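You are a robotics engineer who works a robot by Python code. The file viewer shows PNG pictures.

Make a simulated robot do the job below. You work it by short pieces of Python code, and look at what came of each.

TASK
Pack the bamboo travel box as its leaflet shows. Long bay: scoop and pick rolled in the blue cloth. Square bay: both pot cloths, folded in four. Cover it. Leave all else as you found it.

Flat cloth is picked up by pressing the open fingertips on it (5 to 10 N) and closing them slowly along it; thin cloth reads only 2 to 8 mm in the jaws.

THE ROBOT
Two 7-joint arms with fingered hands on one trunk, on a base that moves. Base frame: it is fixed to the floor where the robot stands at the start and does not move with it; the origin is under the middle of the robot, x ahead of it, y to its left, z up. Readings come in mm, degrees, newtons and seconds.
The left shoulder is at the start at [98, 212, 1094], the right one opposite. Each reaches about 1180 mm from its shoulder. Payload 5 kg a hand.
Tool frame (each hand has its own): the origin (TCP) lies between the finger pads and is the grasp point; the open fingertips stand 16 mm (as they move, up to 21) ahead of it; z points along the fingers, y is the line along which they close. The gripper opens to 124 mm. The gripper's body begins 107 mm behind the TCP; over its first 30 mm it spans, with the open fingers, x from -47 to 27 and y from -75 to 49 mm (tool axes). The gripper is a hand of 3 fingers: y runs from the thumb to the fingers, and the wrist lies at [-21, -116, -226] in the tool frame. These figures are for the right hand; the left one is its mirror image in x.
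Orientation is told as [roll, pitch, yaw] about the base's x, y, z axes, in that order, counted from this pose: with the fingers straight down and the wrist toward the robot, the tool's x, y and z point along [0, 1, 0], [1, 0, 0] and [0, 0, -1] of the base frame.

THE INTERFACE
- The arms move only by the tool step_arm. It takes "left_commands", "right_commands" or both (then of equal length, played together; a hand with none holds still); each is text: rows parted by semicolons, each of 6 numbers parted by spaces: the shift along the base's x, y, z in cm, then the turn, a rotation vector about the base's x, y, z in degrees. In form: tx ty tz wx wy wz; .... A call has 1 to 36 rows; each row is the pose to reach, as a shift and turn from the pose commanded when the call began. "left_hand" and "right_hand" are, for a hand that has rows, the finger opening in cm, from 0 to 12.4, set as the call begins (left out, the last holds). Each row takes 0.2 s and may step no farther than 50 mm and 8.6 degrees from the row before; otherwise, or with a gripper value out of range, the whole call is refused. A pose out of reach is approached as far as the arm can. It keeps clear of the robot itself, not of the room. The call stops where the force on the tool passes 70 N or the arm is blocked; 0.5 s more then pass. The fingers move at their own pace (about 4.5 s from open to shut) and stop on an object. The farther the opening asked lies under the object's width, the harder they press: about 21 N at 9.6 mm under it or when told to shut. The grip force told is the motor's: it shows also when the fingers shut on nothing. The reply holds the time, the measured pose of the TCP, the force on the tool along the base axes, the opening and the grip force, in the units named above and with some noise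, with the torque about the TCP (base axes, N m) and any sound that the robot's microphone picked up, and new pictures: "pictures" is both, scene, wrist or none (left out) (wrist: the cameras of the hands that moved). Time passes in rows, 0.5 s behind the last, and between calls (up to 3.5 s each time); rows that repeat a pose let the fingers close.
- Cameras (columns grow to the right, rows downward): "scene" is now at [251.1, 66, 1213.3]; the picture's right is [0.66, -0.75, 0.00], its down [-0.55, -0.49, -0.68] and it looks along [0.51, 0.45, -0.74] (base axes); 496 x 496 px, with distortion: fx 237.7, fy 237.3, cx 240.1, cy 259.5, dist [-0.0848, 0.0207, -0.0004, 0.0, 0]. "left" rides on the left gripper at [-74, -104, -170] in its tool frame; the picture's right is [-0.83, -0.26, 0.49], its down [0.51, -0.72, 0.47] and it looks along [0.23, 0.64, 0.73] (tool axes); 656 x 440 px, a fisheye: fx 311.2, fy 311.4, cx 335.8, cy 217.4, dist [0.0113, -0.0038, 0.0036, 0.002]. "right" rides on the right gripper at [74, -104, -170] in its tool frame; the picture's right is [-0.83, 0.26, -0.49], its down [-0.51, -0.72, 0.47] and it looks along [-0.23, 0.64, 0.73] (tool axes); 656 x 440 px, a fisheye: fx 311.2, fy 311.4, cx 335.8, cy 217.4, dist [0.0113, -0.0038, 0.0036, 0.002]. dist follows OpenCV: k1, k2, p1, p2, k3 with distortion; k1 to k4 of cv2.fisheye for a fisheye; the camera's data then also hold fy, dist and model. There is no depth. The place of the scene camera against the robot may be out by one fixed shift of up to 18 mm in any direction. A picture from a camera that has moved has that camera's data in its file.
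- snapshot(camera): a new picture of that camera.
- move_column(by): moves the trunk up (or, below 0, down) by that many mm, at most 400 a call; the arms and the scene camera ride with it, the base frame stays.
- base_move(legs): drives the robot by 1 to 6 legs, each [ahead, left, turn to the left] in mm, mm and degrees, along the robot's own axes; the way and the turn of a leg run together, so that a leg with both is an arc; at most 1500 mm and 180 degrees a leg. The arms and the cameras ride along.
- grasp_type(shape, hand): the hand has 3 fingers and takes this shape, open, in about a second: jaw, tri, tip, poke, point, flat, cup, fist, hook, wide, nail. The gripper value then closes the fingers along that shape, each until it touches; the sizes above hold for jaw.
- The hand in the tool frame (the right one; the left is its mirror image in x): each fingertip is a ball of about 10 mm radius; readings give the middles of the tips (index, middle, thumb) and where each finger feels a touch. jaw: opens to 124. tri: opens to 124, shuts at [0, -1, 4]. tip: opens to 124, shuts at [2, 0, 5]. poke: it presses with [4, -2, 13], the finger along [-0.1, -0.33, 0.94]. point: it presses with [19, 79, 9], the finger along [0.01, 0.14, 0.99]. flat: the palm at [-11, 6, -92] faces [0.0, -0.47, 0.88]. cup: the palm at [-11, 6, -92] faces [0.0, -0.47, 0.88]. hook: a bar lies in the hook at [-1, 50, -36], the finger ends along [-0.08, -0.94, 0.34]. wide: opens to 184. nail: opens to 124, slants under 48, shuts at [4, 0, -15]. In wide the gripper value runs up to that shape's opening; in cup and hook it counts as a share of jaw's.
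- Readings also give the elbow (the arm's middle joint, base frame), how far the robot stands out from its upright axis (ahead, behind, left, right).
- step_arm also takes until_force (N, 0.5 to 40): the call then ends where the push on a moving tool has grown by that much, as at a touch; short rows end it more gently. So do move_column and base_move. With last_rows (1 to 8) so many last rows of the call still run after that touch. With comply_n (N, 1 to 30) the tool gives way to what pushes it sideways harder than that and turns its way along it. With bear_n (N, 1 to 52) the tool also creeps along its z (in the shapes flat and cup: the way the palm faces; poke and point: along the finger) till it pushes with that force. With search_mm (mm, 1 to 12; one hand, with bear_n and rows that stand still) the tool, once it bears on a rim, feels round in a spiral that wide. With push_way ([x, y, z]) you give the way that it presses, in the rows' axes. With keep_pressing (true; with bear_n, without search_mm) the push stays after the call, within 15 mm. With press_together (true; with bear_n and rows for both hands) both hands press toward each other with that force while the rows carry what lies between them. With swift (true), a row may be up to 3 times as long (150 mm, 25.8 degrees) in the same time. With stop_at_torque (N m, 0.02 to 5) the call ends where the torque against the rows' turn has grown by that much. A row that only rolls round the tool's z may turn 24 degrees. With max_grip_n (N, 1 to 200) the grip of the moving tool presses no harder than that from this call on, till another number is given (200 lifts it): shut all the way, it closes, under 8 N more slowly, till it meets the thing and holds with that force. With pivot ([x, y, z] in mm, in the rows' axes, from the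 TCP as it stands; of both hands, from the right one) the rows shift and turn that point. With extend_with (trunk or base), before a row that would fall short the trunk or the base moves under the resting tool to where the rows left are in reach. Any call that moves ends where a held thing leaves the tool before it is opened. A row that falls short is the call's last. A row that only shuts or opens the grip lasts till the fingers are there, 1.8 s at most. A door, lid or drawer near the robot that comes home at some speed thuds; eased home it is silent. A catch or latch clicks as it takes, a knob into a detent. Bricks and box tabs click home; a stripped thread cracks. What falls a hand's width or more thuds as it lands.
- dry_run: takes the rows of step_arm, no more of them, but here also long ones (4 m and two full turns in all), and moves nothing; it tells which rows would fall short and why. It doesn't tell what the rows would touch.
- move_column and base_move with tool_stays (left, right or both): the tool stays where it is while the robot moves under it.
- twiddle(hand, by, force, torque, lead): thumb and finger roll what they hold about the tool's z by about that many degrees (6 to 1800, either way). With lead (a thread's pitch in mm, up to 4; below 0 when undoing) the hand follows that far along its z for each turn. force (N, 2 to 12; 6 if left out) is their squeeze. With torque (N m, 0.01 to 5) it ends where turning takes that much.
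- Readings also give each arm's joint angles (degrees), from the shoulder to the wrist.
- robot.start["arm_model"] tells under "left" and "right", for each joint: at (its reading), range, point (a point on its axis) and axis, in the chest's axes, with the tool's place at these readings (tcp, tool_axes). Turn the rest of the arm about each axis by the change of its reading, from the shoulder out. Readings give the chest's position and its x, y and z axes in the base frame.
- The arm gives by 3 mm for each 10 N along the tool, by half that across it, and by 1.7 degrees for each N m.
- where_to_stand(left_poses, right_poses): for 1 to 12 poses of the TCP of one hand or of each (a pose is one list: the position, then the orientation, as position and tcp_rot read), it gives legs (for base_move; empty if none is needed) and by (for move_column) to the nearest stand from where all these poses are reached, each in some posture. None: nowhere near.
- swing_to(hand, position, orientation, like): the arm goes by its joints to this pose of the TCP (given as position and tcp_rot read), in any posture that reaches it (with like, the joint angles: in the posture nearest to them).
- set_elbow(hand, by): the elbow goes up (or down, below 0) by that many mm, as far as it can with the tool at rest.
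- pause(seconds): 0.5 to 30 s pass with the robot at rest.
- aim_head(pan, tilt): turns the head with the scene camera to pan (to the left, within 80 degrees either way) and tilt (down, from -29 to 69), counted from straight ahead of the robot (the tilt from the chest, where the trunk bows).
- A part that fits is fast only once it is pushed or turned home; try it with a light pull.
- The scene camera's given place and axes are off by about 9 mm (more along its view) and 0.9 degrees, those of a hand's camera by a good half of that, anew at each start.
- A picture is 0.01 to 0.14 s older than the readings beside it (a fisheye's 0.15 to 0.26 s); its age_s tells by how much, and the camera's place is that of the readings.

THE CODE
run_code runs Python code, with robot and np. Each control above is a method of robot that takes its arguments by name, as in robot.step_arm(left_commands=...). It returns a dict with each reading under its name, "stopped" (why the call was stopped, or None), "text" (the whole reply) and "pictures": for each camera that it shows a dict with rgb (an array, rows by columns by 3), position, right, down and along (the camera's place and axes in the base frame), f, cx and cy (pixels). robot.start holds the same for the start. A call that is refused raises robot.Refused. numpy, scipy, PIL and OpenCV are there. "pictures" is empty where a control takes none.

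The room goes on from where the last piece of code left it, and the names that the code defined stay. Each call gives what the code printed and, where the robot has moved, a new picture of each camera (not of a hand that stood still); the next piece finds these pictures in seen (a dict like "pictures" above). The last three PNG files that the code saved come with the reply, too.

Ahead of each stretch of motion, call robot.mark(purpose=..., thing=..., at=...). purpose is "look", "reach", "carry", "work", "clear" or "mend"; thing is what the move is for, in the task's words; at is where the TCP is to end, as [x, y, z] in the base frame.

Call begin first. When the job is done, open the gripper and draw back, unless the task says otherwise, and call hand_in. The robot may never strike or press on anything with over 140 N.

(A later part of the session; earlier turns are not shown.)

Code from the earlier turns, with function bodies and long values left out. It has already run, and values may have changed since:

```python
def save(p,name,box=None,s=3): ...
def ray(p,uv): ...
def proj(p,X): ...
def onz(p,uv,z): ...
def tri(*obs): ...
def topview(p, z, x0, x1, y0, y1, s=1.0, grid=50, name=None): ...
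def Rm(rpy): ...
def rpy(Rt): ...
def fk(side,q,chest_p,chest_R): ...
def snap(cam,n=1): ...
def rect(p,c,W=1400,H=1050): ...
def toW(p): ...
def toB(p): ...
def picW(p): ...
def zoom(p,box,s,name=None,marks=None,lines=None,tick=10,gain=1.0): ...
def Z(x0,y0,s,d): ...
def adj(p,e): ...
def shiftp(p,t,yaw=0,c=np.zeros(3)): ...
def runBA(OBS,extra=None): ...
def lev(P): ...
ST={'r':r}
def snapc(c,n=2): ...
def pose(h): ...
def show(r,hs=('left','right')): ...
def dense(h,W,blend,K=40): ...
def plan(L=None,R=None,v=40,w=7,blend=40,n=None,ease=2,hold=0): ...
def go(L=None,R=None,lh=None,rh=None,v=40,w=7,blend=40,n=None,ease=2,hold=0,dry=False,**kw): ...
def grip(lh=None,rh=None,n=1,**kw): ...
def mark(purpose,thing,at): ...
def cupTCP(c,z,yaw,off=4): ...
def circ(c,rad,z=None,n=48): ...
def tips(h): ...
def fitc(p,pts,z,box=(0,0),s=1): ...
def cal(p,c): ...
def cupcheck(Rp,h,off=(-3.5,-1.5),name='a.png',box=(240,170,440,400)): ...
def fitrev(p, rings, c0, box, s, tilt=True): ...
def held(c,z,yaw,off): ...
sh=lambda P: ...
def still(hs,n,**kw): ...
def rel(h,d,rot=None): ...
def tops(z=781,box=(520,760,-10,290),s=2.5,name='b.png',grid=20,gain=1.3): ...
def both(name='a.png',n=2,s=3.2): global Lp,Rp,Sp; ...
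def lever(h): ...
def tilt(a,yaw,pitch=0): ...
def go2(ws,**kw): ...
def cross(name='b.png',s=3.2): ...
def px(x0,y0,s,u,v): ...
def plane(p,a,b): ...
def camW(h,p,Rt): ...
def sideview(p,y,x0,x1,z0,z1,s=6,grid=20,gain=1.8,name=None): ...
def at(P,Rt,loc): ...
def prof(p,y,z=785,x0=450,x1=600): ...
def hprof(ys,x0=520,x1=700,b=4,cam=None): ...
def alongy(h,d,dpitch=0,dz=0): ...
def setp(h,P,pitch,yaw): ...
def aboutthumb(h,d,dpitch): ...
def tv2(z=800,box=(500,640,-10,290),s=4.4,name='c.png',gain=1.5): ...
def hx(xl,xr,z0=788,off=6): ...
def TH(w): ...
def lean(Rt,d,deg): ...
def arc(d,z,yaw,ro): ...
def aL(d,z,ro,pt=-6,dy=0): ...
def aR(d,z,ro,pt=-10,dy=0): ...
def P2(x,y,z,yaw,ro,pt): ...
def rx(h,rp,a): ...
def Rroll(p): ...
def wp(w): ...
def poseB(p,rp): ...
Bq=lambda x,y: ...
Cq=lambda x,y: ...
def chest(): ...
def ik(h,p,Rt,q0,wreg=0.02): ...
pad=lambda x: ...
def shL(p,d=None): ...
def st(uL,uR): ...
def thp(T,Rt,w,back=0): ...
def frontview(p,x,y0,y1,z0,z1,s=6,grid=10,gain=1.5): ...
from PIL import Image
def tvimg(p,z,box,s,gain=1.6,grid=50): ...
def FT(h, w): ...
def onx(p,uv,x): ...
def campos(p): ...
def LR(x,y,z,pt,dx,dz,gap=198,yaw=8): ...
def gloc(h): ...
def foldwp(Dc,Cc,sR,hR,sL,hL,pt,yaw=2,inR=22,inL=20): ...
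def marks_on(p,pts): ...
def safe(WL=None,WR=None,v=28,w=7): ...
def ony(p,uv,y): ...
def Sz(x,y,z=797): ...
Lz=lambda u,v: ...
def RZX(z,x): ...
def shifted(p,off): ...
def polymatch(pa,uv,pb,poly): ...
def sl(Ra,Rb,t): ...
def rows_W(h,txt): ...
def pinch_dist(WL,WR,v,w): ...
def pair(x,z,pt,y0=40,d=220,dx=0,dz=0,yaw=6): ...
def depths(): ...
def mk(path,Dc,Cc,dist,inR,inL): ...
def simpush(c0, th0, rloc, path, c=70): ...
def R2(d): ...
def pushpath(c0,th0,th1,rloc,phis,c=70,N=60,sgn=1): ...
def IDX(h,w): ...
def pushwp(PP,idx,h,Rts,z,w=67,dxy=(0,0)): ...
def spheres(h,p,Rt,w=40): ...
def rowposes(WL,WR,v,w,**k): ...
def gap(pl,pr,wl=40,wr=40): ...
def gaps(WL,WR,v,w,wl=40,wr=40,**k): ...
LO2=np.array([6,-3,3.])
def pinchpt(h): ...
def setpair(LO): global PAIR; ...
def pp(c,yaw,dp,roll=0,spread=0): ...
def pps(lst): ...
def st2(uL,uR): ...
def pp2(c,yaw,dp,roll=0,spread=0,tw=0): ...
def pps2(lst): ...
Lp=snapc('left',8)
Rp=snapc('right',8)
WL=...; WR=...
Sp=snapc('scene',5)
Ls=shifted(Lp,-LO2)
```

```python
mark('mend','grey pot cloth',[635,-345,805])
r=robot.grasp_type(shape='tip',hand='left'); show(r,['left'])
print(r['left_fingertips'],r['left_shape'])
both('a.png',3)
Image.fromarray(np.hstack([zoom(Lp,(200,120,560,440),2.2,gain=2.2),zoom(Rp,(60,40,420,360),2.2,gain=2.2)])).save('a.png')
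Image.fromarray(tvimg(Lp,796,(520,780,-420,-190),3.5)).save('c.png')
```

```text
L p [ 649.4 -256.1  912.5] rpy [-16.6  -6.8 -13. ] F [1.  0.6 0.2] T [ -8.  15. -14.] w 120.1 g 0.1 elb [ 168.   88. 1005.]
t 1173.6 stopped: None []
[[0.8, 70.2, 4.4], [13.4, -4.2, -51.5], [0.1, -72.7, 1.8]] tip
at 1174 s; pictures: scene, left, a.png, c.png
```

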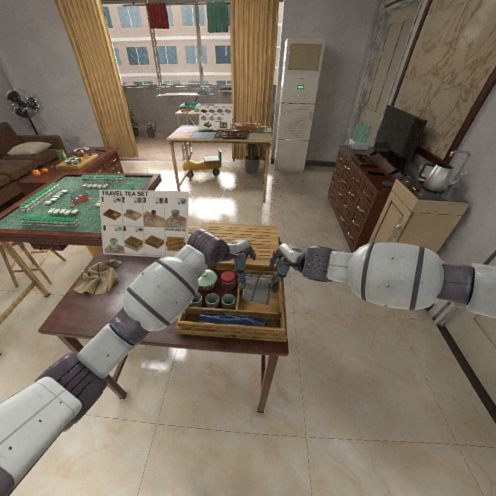

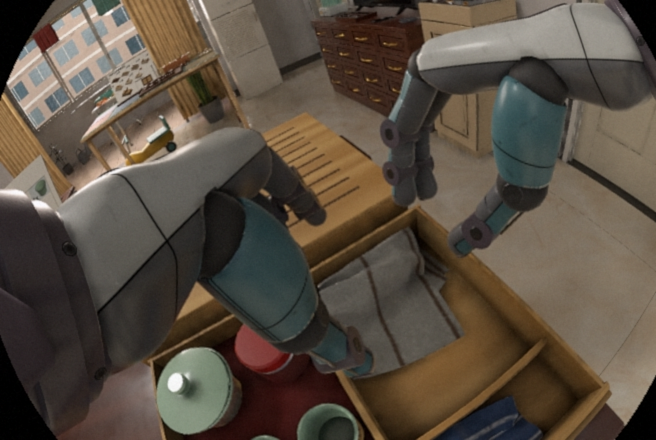

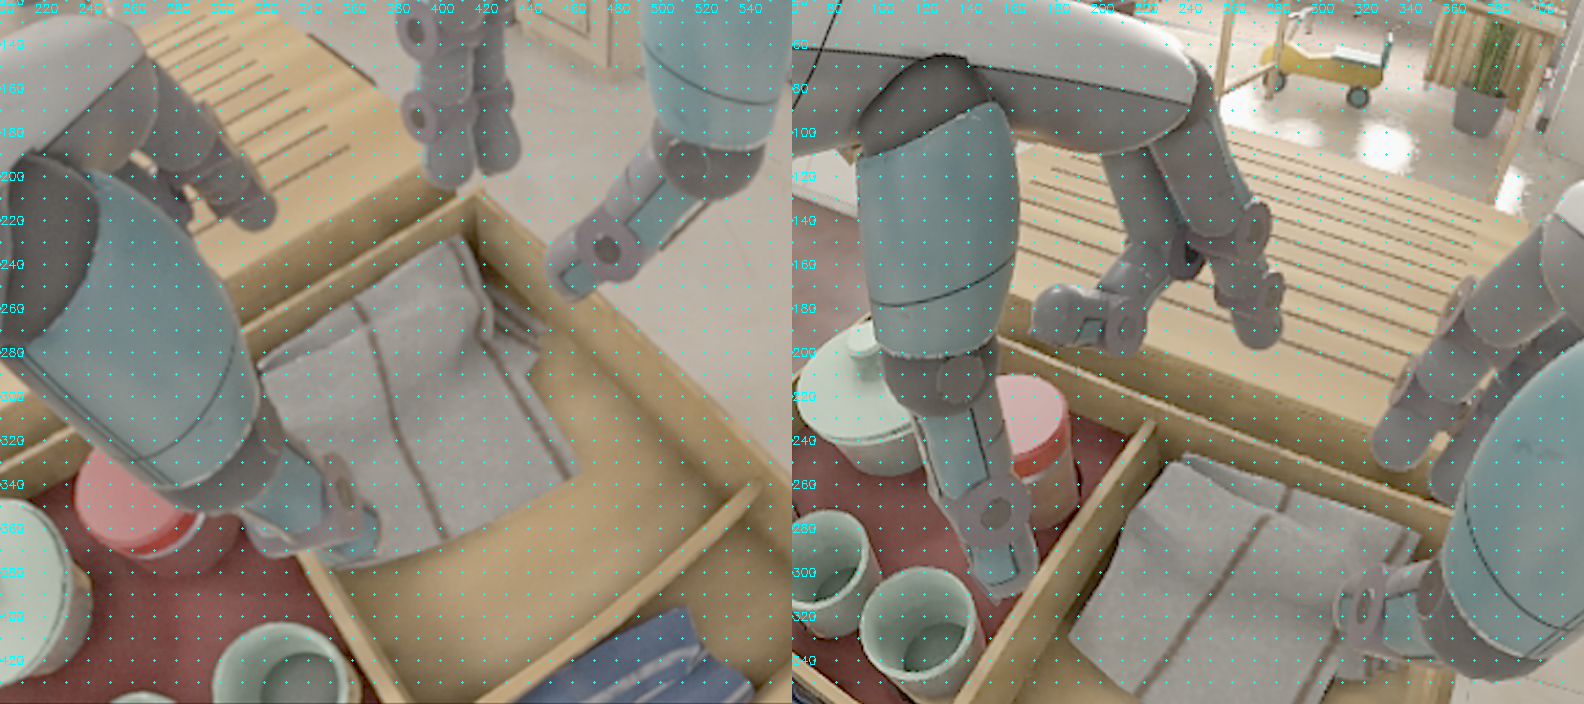

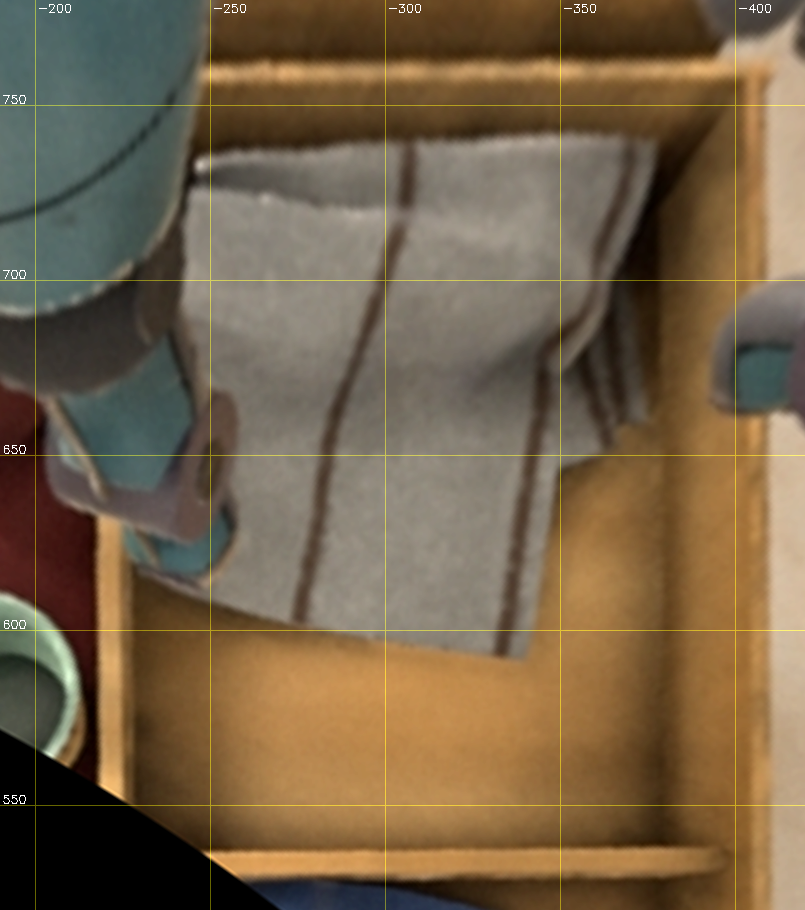

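```python
def twotip(T,I,z,roll=-20,pitch=-1):
    T=np.array(T,float); I=np.array(I,float); u=I-T; Rt=Rm([roll,pitch,np.degrees(np.arctan2(u[1],u[0]))])
    return at(np.r_[(T+I)/2,z],Rt,(0.4,-0.5,3.8)), np.linalg.norm(u)-21
P0,w0=twotip((602,-326),(663,-360),822)
WL=[[640,-295,900,-18,-4,-21],(P0[0]+[0,6,35],P0[1]),P0]
WR=[[625,-400,945,16,-14,2],[520,-455,965,10,-24,4],[430,-470,950,4,-32,6]]
print(w0,gaps(WL,WR,16,5,60,35))
if safe(WL,WR,22,5):
    mark('mend','grey pot cloth',P0[0]-[0,0,24])
    r=go(WL,WR,lh=w0+1,n=15,ease=2,blend=25)
    print(tips('left'),r['left_fingertips'])
    both('a.png',4)
    Image.fromarray(zoom(Lp,(230,150,530,420),4,gain=2.2,marks=[[*t_[:2],796] for t_ in tips('left')[[0,2]]])).save('a.png')
    Image.fromarray(tvimg(Lp,796,(520,780,-420,-190),3.5)).save('c.png')
```

```text
48.835521047673154 [(39, 0, 0), (44, 0, 0), (51, 8, 9), (54, 8, 9), (59, 8, 9), (67, 8, 9), (77, 7, 9), (86, 6, 9), (93, 6, 9), (101, 6, 9), (111, 6, 9), (119, 0, 7), (120, 0, 7), (120, 0, 7), (122, 0, 8), (124, 0, 8), (129, 0, 8), (134, 0, 8), (140, 0, 8), (142, 0, 8)]
L p [ 634.4 -342.7  826.8] rpy [-20.   -1.1 -29.1] F [1.  0.5 0. ] T [-11.  12. -11.] w 50.1 g 0.0 elb [ 199.   31. 1009.]
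R p [ 430.9 -469.8  950.8] rpy [  3.9 -31.9   6.1] F [ 1.1 -0.4 -0.7] T [ 6.  2. 16.] w 34.9 g 0.0 elb [  83. -918. 1241.]
t 1177.8 stopped: None ["left joints allow a turn about the tool's z of: [80.0, -150.0]", "right joints allow a turn about the tool's z of: [90.0, -80.0]"]
[[ 662.6 -361.7  822.8]
 [ 646.1 -312.6  875. ]
 [ 602.3 -326.8  821.8]] [[-1.1, 33.8, 5.4], [13.5, -3.5, -56.3], [-0.2, -35.9, 4.7]]
at 1178 s; pictures: scene, right, left, a.png, c.png
```

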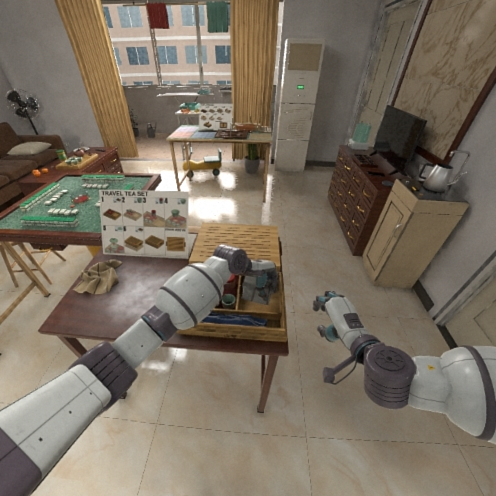

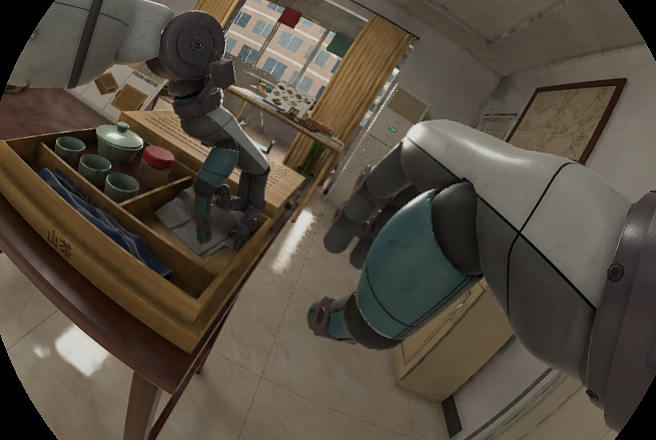

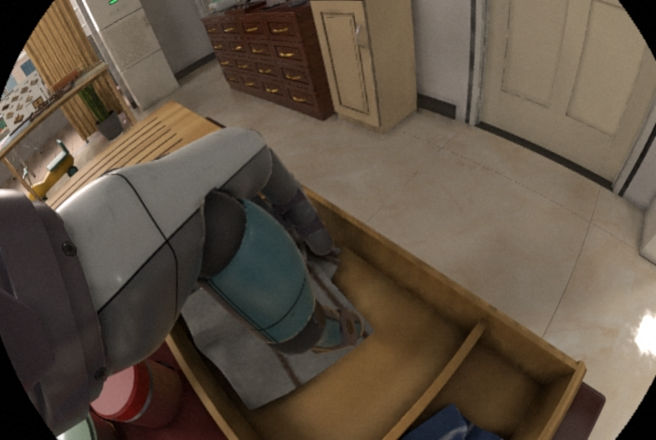

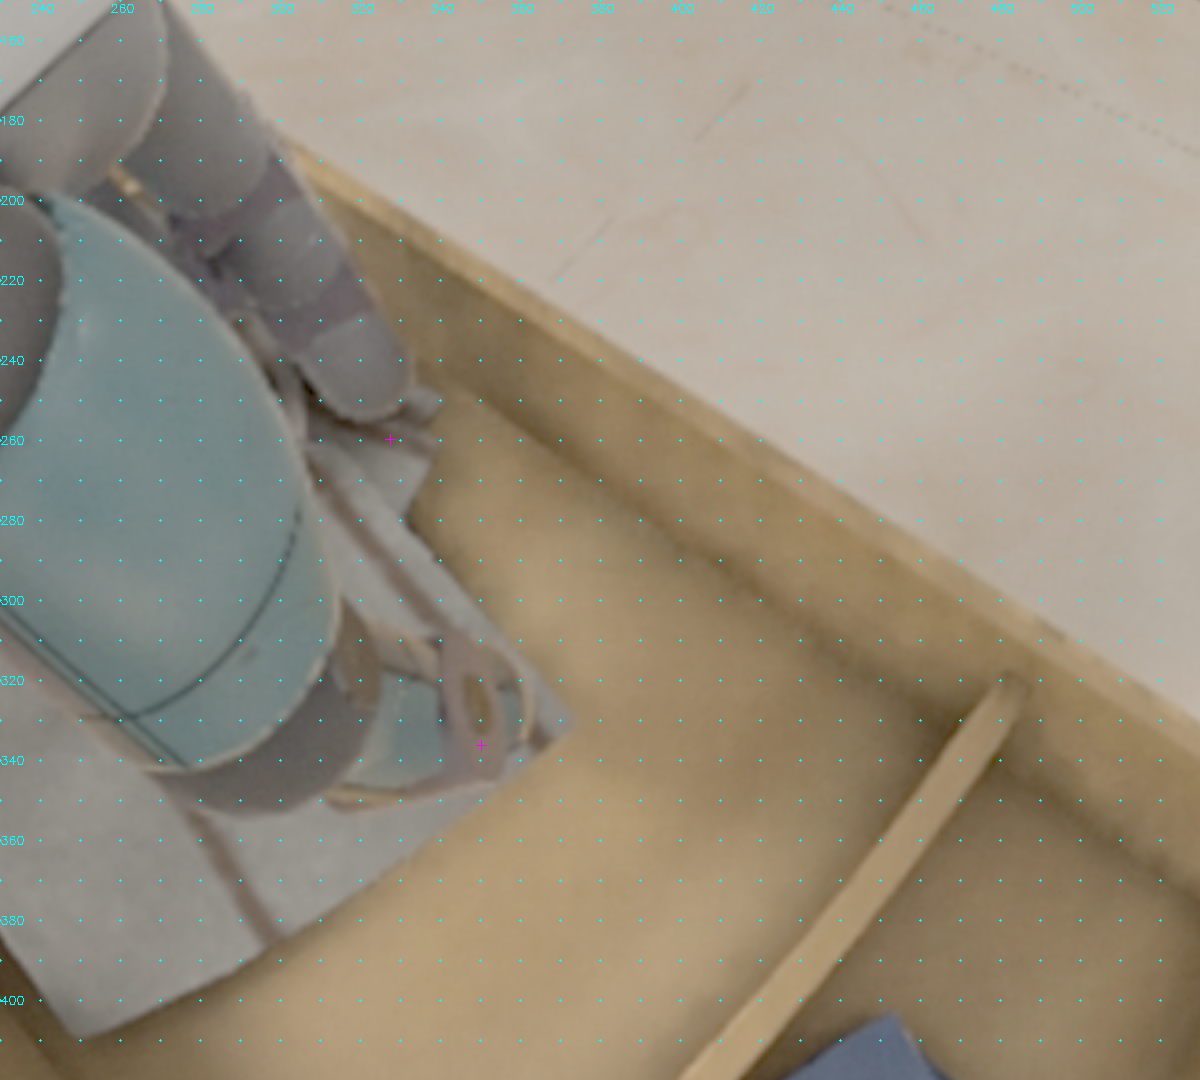

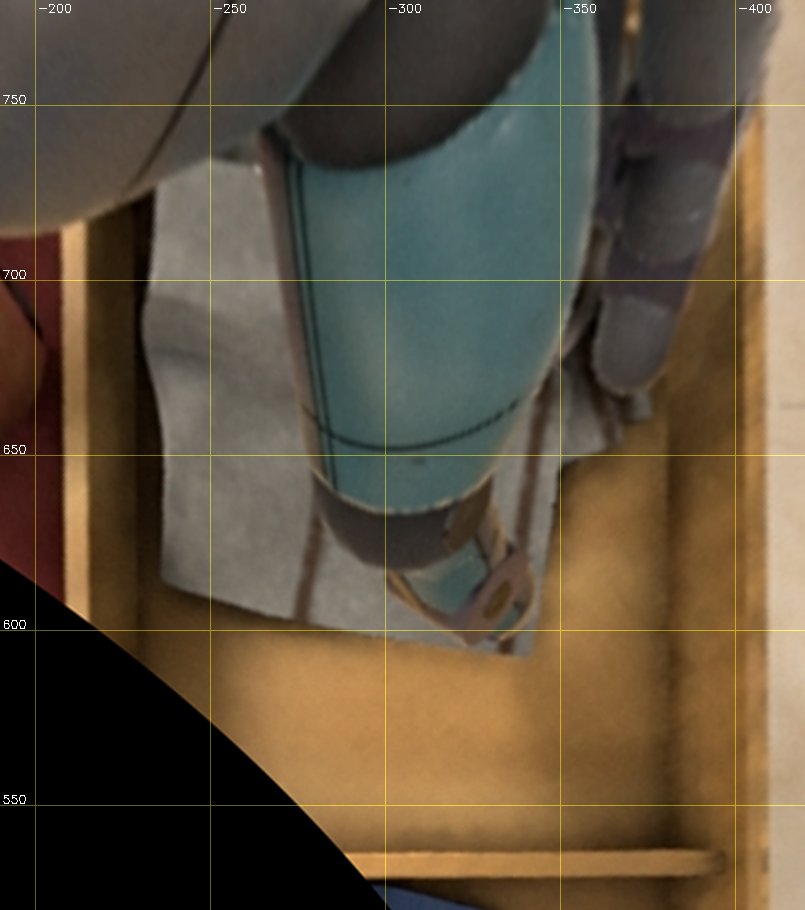

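```python
pl,Ra=pose('left')
r=go([(pl+[0,2,-10],Ra),(pl+[0,2,-24],Ra)],None,v=4,ease=1,until_force=3)
print(tips('left'))
Lp=snapc('left',4)
Image.fromarray(zoom(Lp,(260,190,420,370),5,gain=2.2)).save('a.png')
```

```text
L p [ 634.3 -340.9  810.5] rpy [-20.   -1.  -29.1] F [0.9 0.6 0.3] T [-13.  15. -13.] w 50.1 g 0.0 elb [ 197.   29. 1006.]
t 1179.8 stopped: stopped in row 7 (left hand): the force on the tool changed by as much as was asked; the commanded pose now lies on the row's line, as far along as the tool got ["left joints allow a turn about the tool's z of: [80.0, -150.0]", "stopped in row 7 (left hand): the force on the tool changed by as much as was asked; the commanded pose now lies on the row's line, as far along as the tool got"]
[[ 662.5 -359.9  806.4]
 [ 646.  -310.9  858.7]
 [ 602.1 -325.1  805.5]]
at 1180 s; pictures: scene, left, a.png
```

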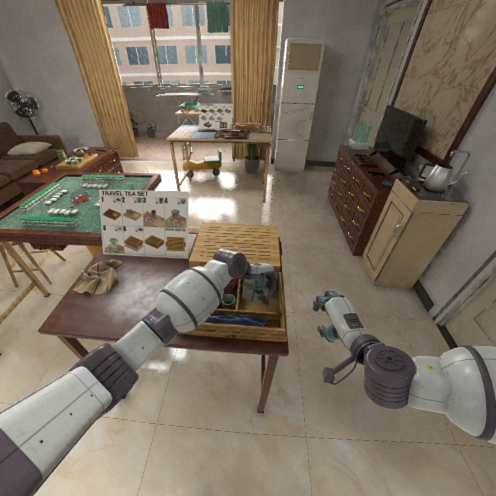

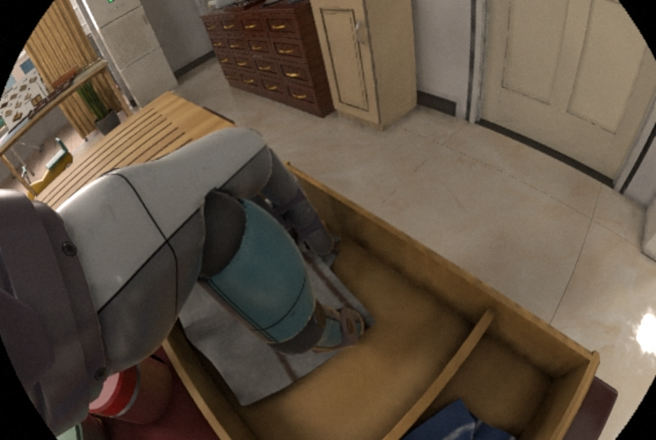

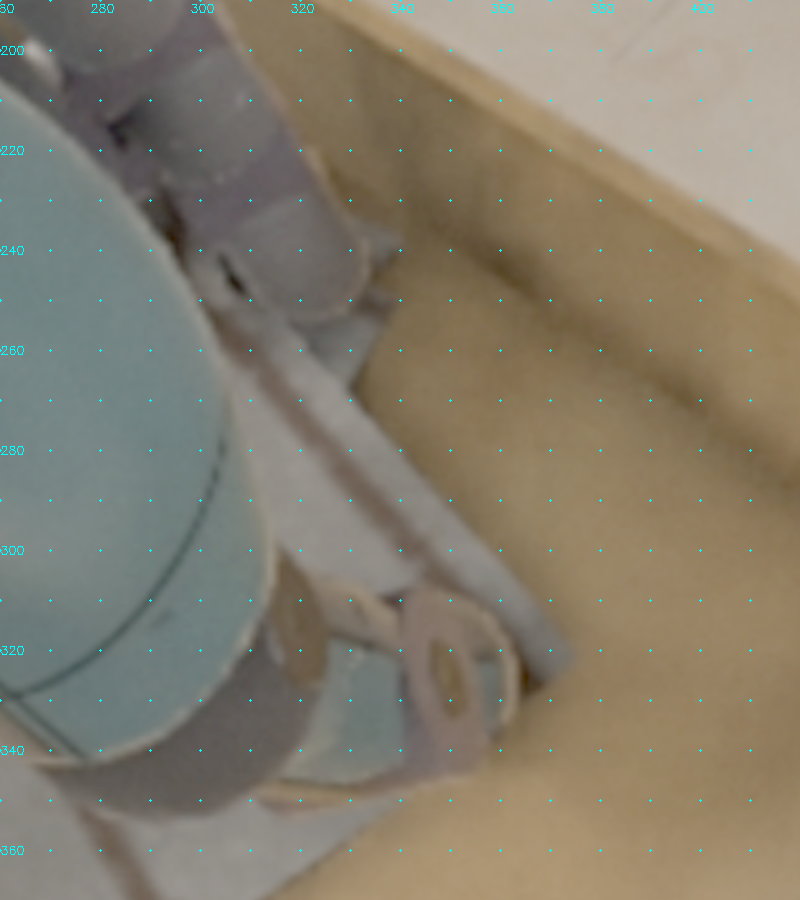

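```python
zt=804.2
Pa,_=twotip((602,-325),(662.5,-360),zt)
Pm,_=twotip((602,-329),(640,-356),zt)
Pe,we=twotip((602,-333),(619,-352),zt)
r=go([Pa],None,n=1,ease=0.01)
print(we)
mark('mend','grey pot cloth',Pe[0])
r=go([Pm,Pe],None,lh=5,n=8,ease=0.5,hold=1,blend=5)
print(tips('left'))
both('a.png',4)
Image.fromarray(np.hstack([zoom(Lp,(230,170,430,420),3.2,gain=2.2),zoom(Rp,(140,150,300,290),800/140,gain=2.2)])).save('a.png')
```

```text
L p [ 633.4 -341.4  810.5] rpy [-19.9  -1.1 -30. ] F [1.4 1.1 4.6] T [ -3.  31. -17.] w 50.1 g 0.1 elb [ 197.   28. 1007.]
t 1180.2 stopped: None ['left_touch: [-, -, [8.0, -39.7, 14.7]]', "left joints allow a turn about the tool's z of: [80.0, -150.0]"]
4.495097567963924
L p [ 612.  -342.6  809.6] rpy [-20.1  -1.1 -48.2] F [2.1 1.9 6.9] T [ -4.  21. -14.] w 2.2 g 1.9 elb [ 218.   26. 1024.]
t 1182.4 stopped: None ['left_touch: [-, -, [8.3, -13.3, 14.3]]', "left joints allow a turn about the tool's z of: [60.0, -160.0]"]
[[ 613.2 -352.8  806.5]
 [ 634.6 -314.9  867.8]
 [ 603.4 -335.5  806.6]]
at 1182 s; pictures: scene, left, a.png
```

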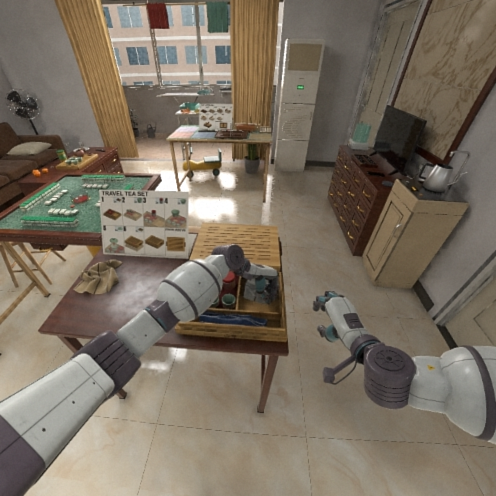

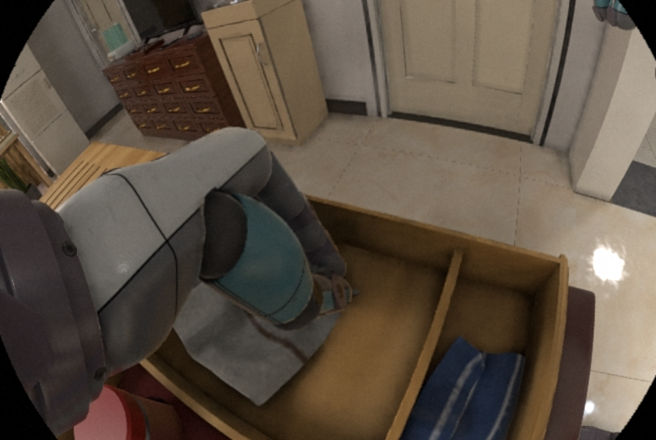

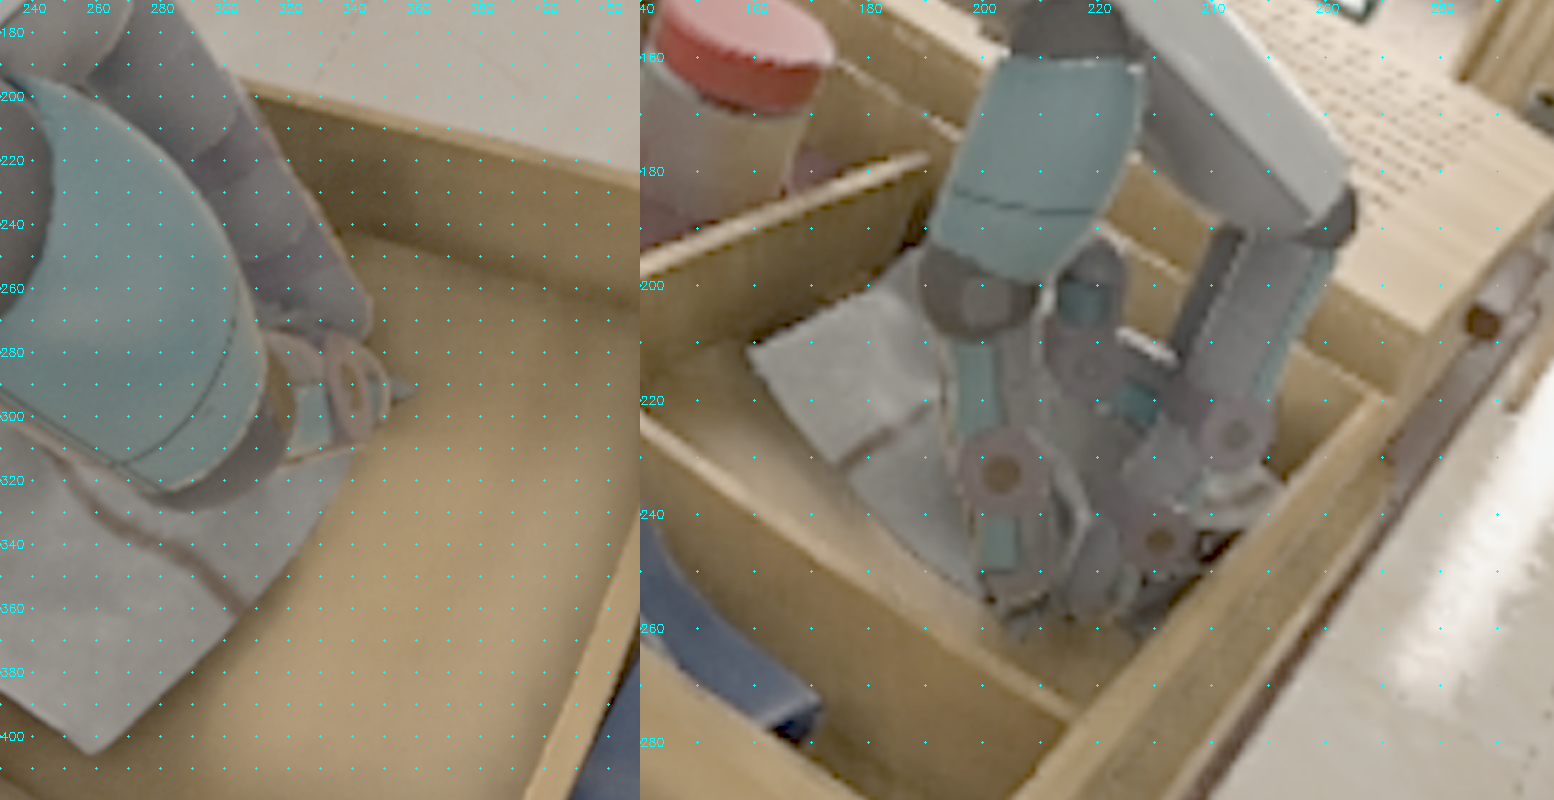

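```python
pl,Ra=pose('left')
WL=[(pl+[0,1,4],Ra),(pl+[0,2,9],Ra),(pl+[-2,8,45],Ra),[590,-300,905,-14,-6,-30]]
mark('clear','grey pot cloth',WL[-1])
r=go(WL,None,lh=13,v=np.array([3,2.5,14,22]),w=6,ease=1,blend=4)
both('a.png',4)
Image.fromarray(np.hstack([zoom(Lp,(280,150,520,400),3.2,gain=2.2),zoom(Rp,(140,150,300,290),800/140,gain=2.2)])).save('a.png')
Image.fromarray(np.hstack([tvimg(Lp,796,(520,780,-420,-190),3),tvimg(Sp,792,(520,780,-420,-190),3)])).save('c.png')
```

```text
L p [ 588.6 -299.9  900.7] rpy [-14.3  -6.  -30. ] F [ 1.   0.4 -0.3] T [-11.  12. -12.] w 13.0 g 0.1 elb [ 164.   97. 1005.]
t 1185.1 stopped: None ["left joints allow a turn about the tool's z of: [180.0, -100.0]"]
at 1185 s; pictures: scene, left, a.png, c.png
```

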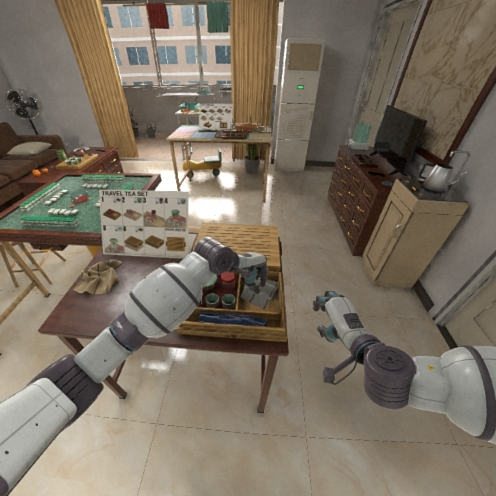

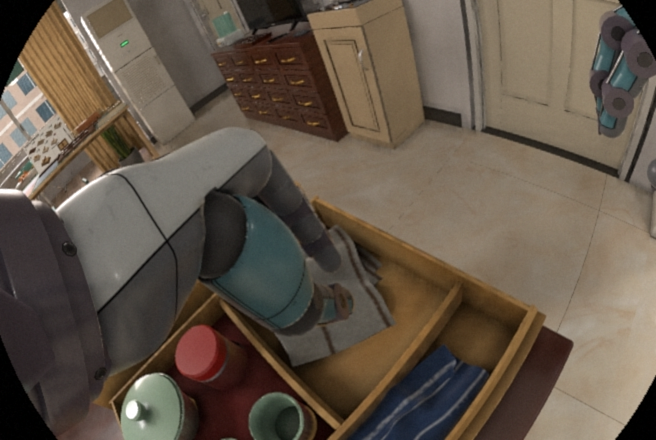

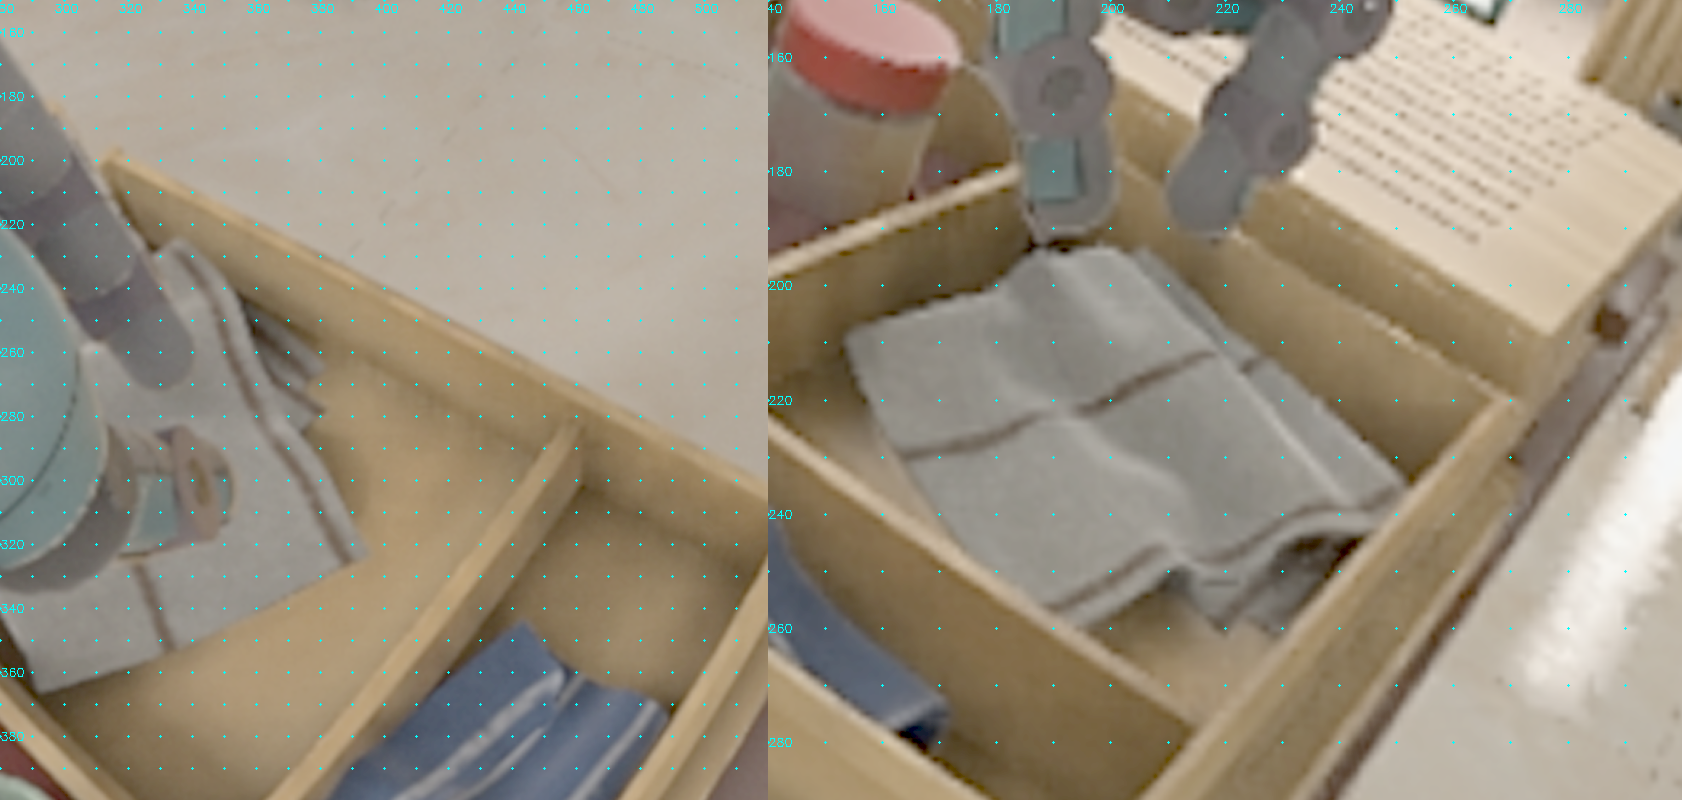

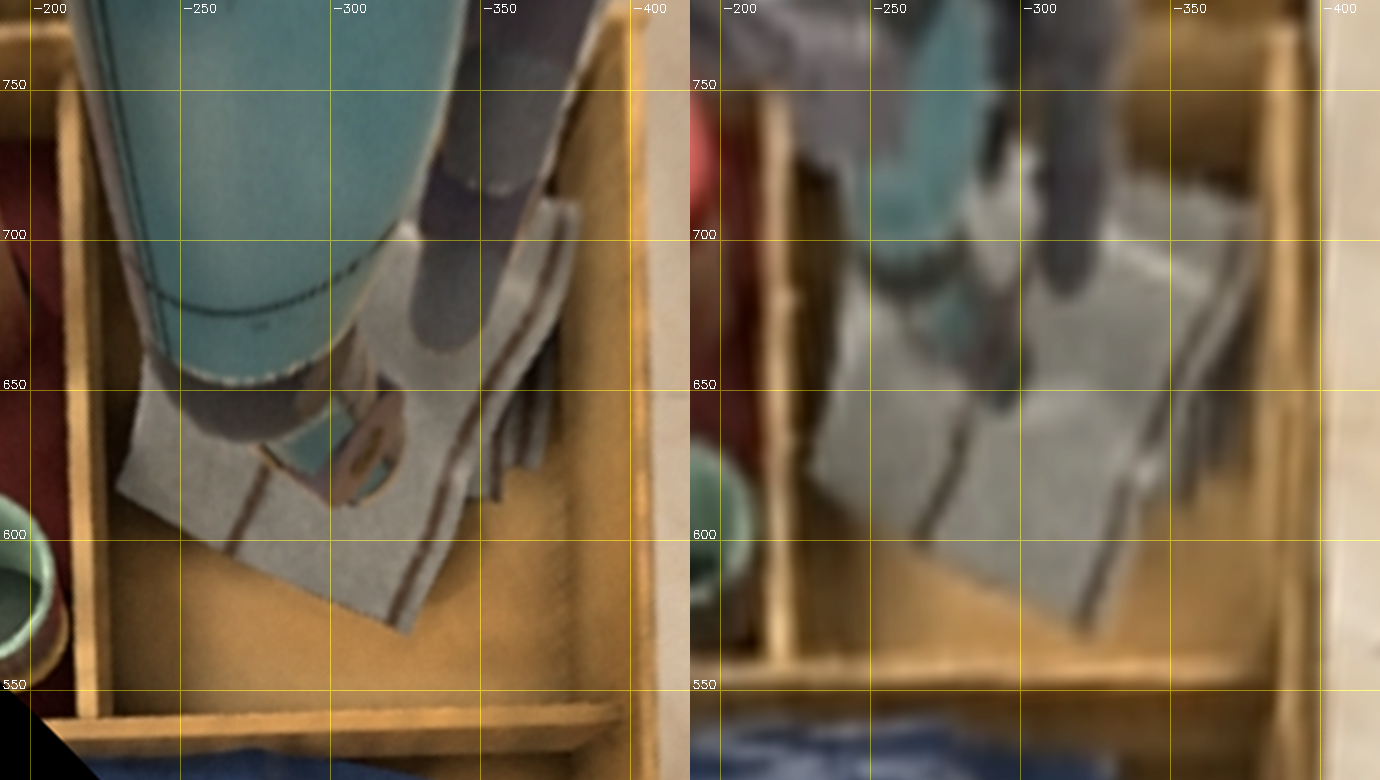

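```python
Ac=np.array([569.,-326]); eh=np.array([0.936,-0.35]); ee=np.array([0.44,0.9])
Ti=Ac+11*eh+58*ee; Ii=Ac+11*eh+9*ee
P0,w0=twotip(Ti,Ii,818,roll=0,pitch=0.3)
print(Ti,Ii,w0,rpy(P0[1]))
WL=[(P0[0]+[0,0,50],Rm([-5,-2,-85])),P0]
if safe(WL,None,20,8):
    mark('mend','grey pot cloth',P0[0]-[0,0,13])
    r=go(WL,None,lh=w0,v=20,w=8,blend=25)
    print(tips('left'))
    Lp=snapc('left',4)
    Image.fromarray(zoom(Lp,(250,170,490,400),4,gain=2.2,marks=[[*t_[:2],795] for t_ in tips('left')[[0,2]]])).save('a.png')
```

```text
[ 604.8 -277.7] [ 583.3 -321.8] 28.088120762563264 [   0.     0.3 -116.1]
L p [ 593.5 -300.2  821.8] rpy [   0.1    0.4 -116.1] F [ 0.9  0.3 -0.1] T [-8. 15. -2.] w 25.9 g 0.0 elb [ 281.   15. 1091.]
t 1188.1 stopped: None ["left joints allow a turn about the tool's z of: [90.0, -220.0]"]
[[ 580.9 -320.5  816.2]
 [ 606.9 -302.5  879.2]
 [ 603.8 -277.3  817.6]]
at 1188 s; pictures: scene, left, a.png
```

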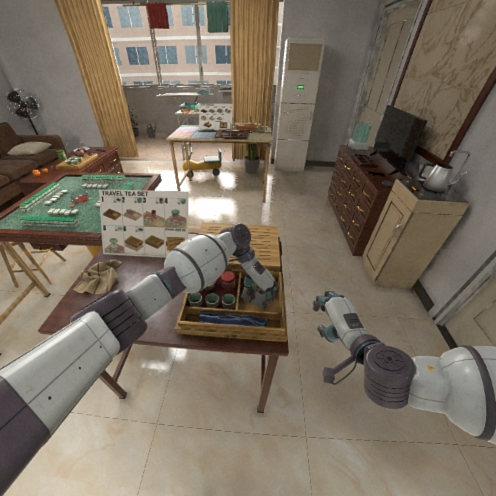

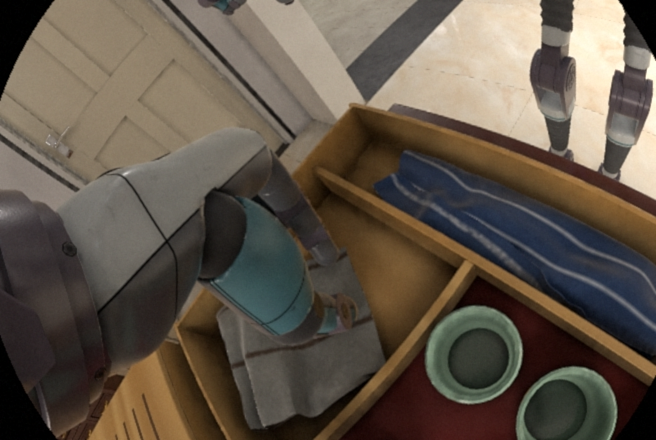

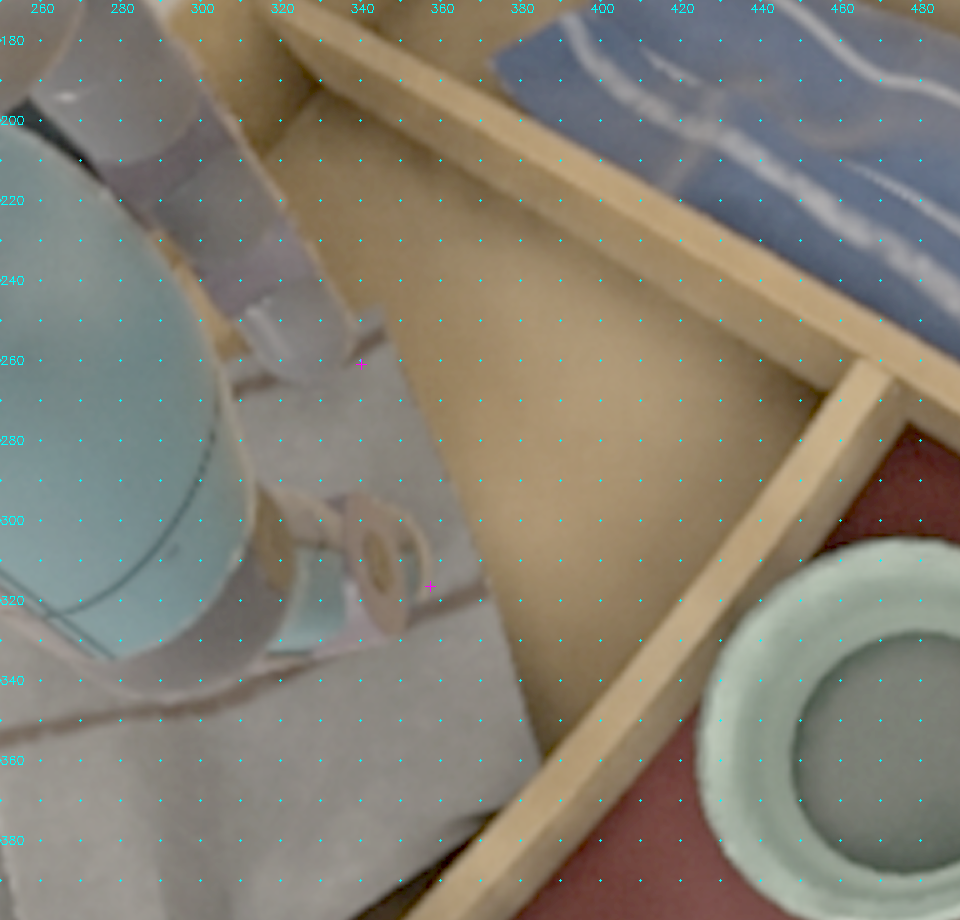

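```python
pl,Ra=pose('left')
r=go([(pl+[3,-1,-6],Ra),(pl+[3,-1,-17],Ra)],None,v=4,ease=1,until_force=4)
r=still(['left'],3,bear_n=6,push_way=[0,0,-1])
r=still(['left'],9,lh=0,bear_n=6,push_way=[0,0,-1],max_grip_n=7)
print(tips('left'))
both('a.png',3)
Image.fromarray(np.hstack([zoom(Lp,(260,200,440,380),4.2,gain=2.2),zoom(Rp,(140,170,260,290),4.2*180/120,gain=2.2)])).save('a.png')
```

```text
L p [ 597.  -301.8  810.6] rpy [   0.1    0.4 -116. ] F [0.6 0.3 0.7] T [-8. 15. -2.] w 26.4 g 0.0 elb [ 283.    7. 1090.]
t 1189.8 stopped: stopped in row 6 (left hand): the force on the tool changed by as much as was asked; the commanded pose now lies on the row's line, as far along as the tool got ["left joints allow a turn about the tool's z of: [90.0, -220.0]", "stopped in row 6 (left hand): the force on the tool changed by as much as was asked; the commanded pose now lies on the row's line, as far along as the tool got"]
L p [ 596.8 -302.   810.1] rpy [   0.2    0.3 -116. ] F [1.3 0.9 6.6] T [-7. 15. -3.] w 27.9 g 0.1 elb [ 283.    6. 1090.]
t 1190.8 stopped: None ["left joints allow a turn about the tool's z of: [90.0, -230.0]"]
L p [ 596.2 -301.8  810.2] rpy [   0.2    0.4 -116. ] F [-0.3  0.4  5.7] T [-1. 14. -1.] w 0.0 g 7.1 elb [ 282.    7. 1090.]
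t 1194.2 stopped: None ["left joints allow a turn about the tool's z of: [90.0, -230.0]"]
[[ 589.4 -303.2  804.9]
 [ 608.1 -305.3  881.3]
 [ 602.1 -293.   806.4]]
at 1194 s; pictures: scene, left, a.png
```

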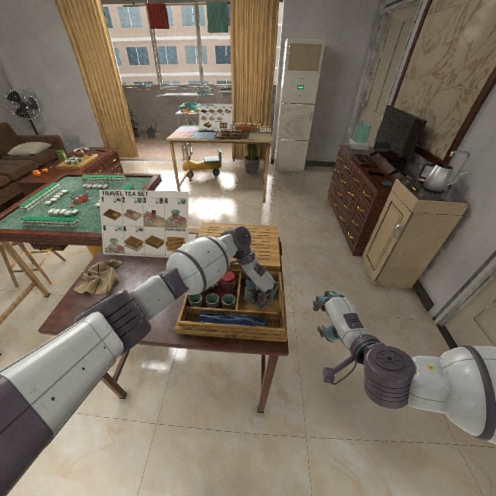

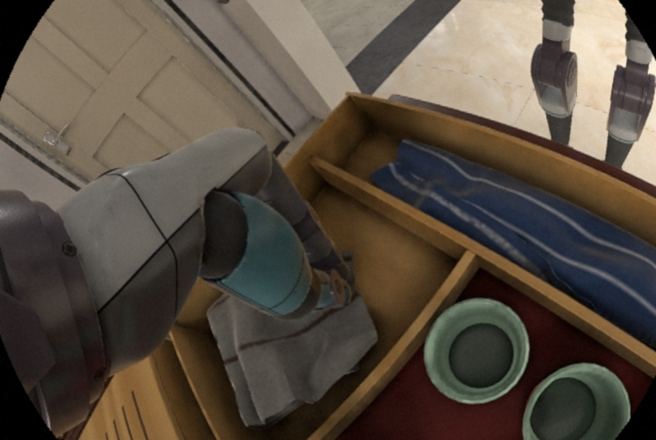

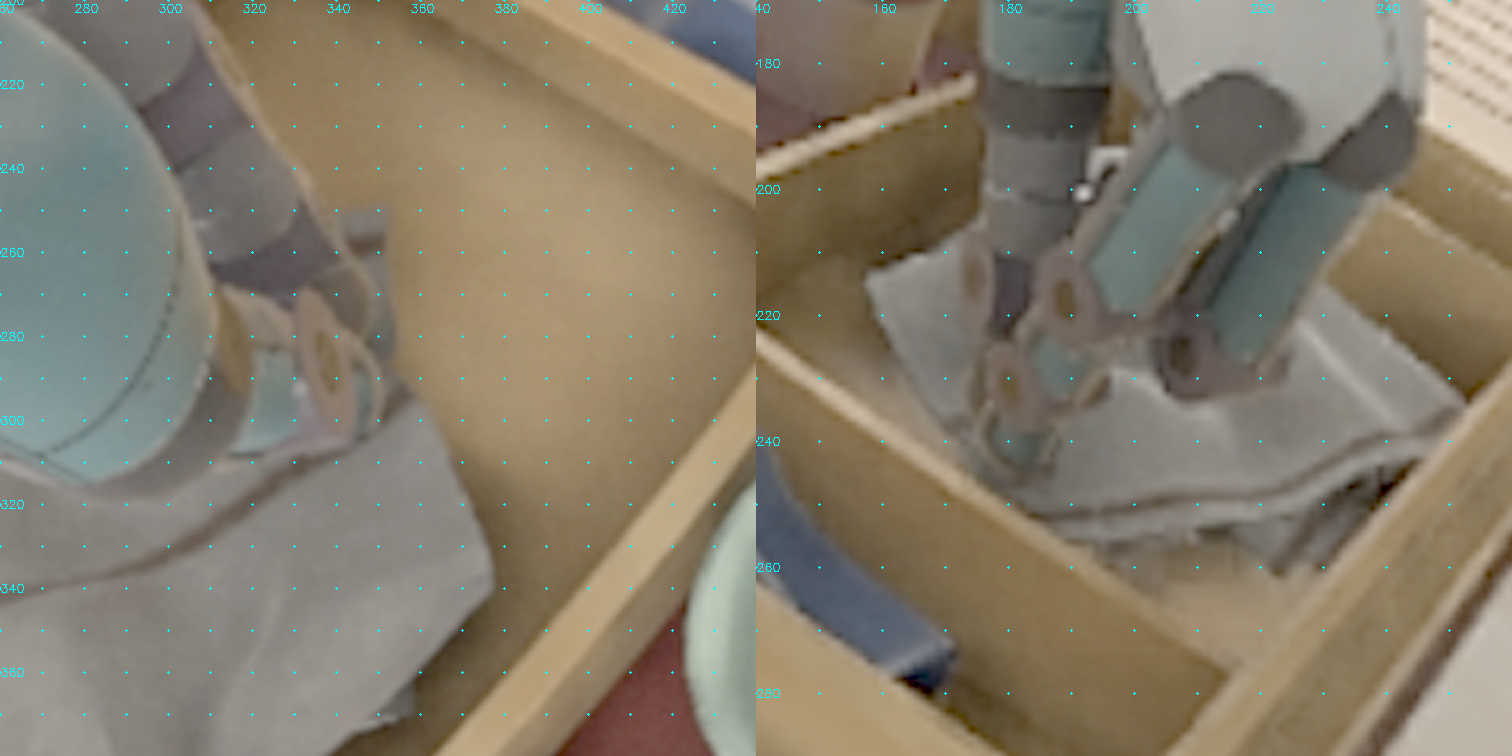

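```python
pl,Ra=pose('left')
WL=[(pl+[0,0,12],Ra),(pl+[-6,6,62],Rm([-4,-2,-85]))]
mark('mend','grey pot cloth',WL[-1][0])
r=go(WL,None,lh=30,v=np.array([8,16]),w=7,ease=1,blend=8,max_grip_n=16)
both('a.png',4)
Image.fromarray(np.hstack([zoom(Lp,(200,170,440,430),3,gain=2.2),zoom(Rp,(140,170,270,300),6,gain=2.2)])).save('a.png')
Image.fromarray(np.hstack([tvimg(Lp,800,(520,780,-420,-190),3),tvimg(Sp,795,(520,780,-420,-190),3)])).save('c.png')
```

```text
L p [ 590.4 -295.1  868.4] rpy [ -3.9  -1.8 -85.3] F [ 0.8  0.6 -0.5] T [-15.  15.  -6.] w 30.3 g 0.0 elb [ 245.   72. 1068.]
t 1196.3 stopped: None ["left joints allow a turn about the tool's z of: [120.0, -170.0]"]
at 1196 s; pictures: scene, left, a.png, c.png
```

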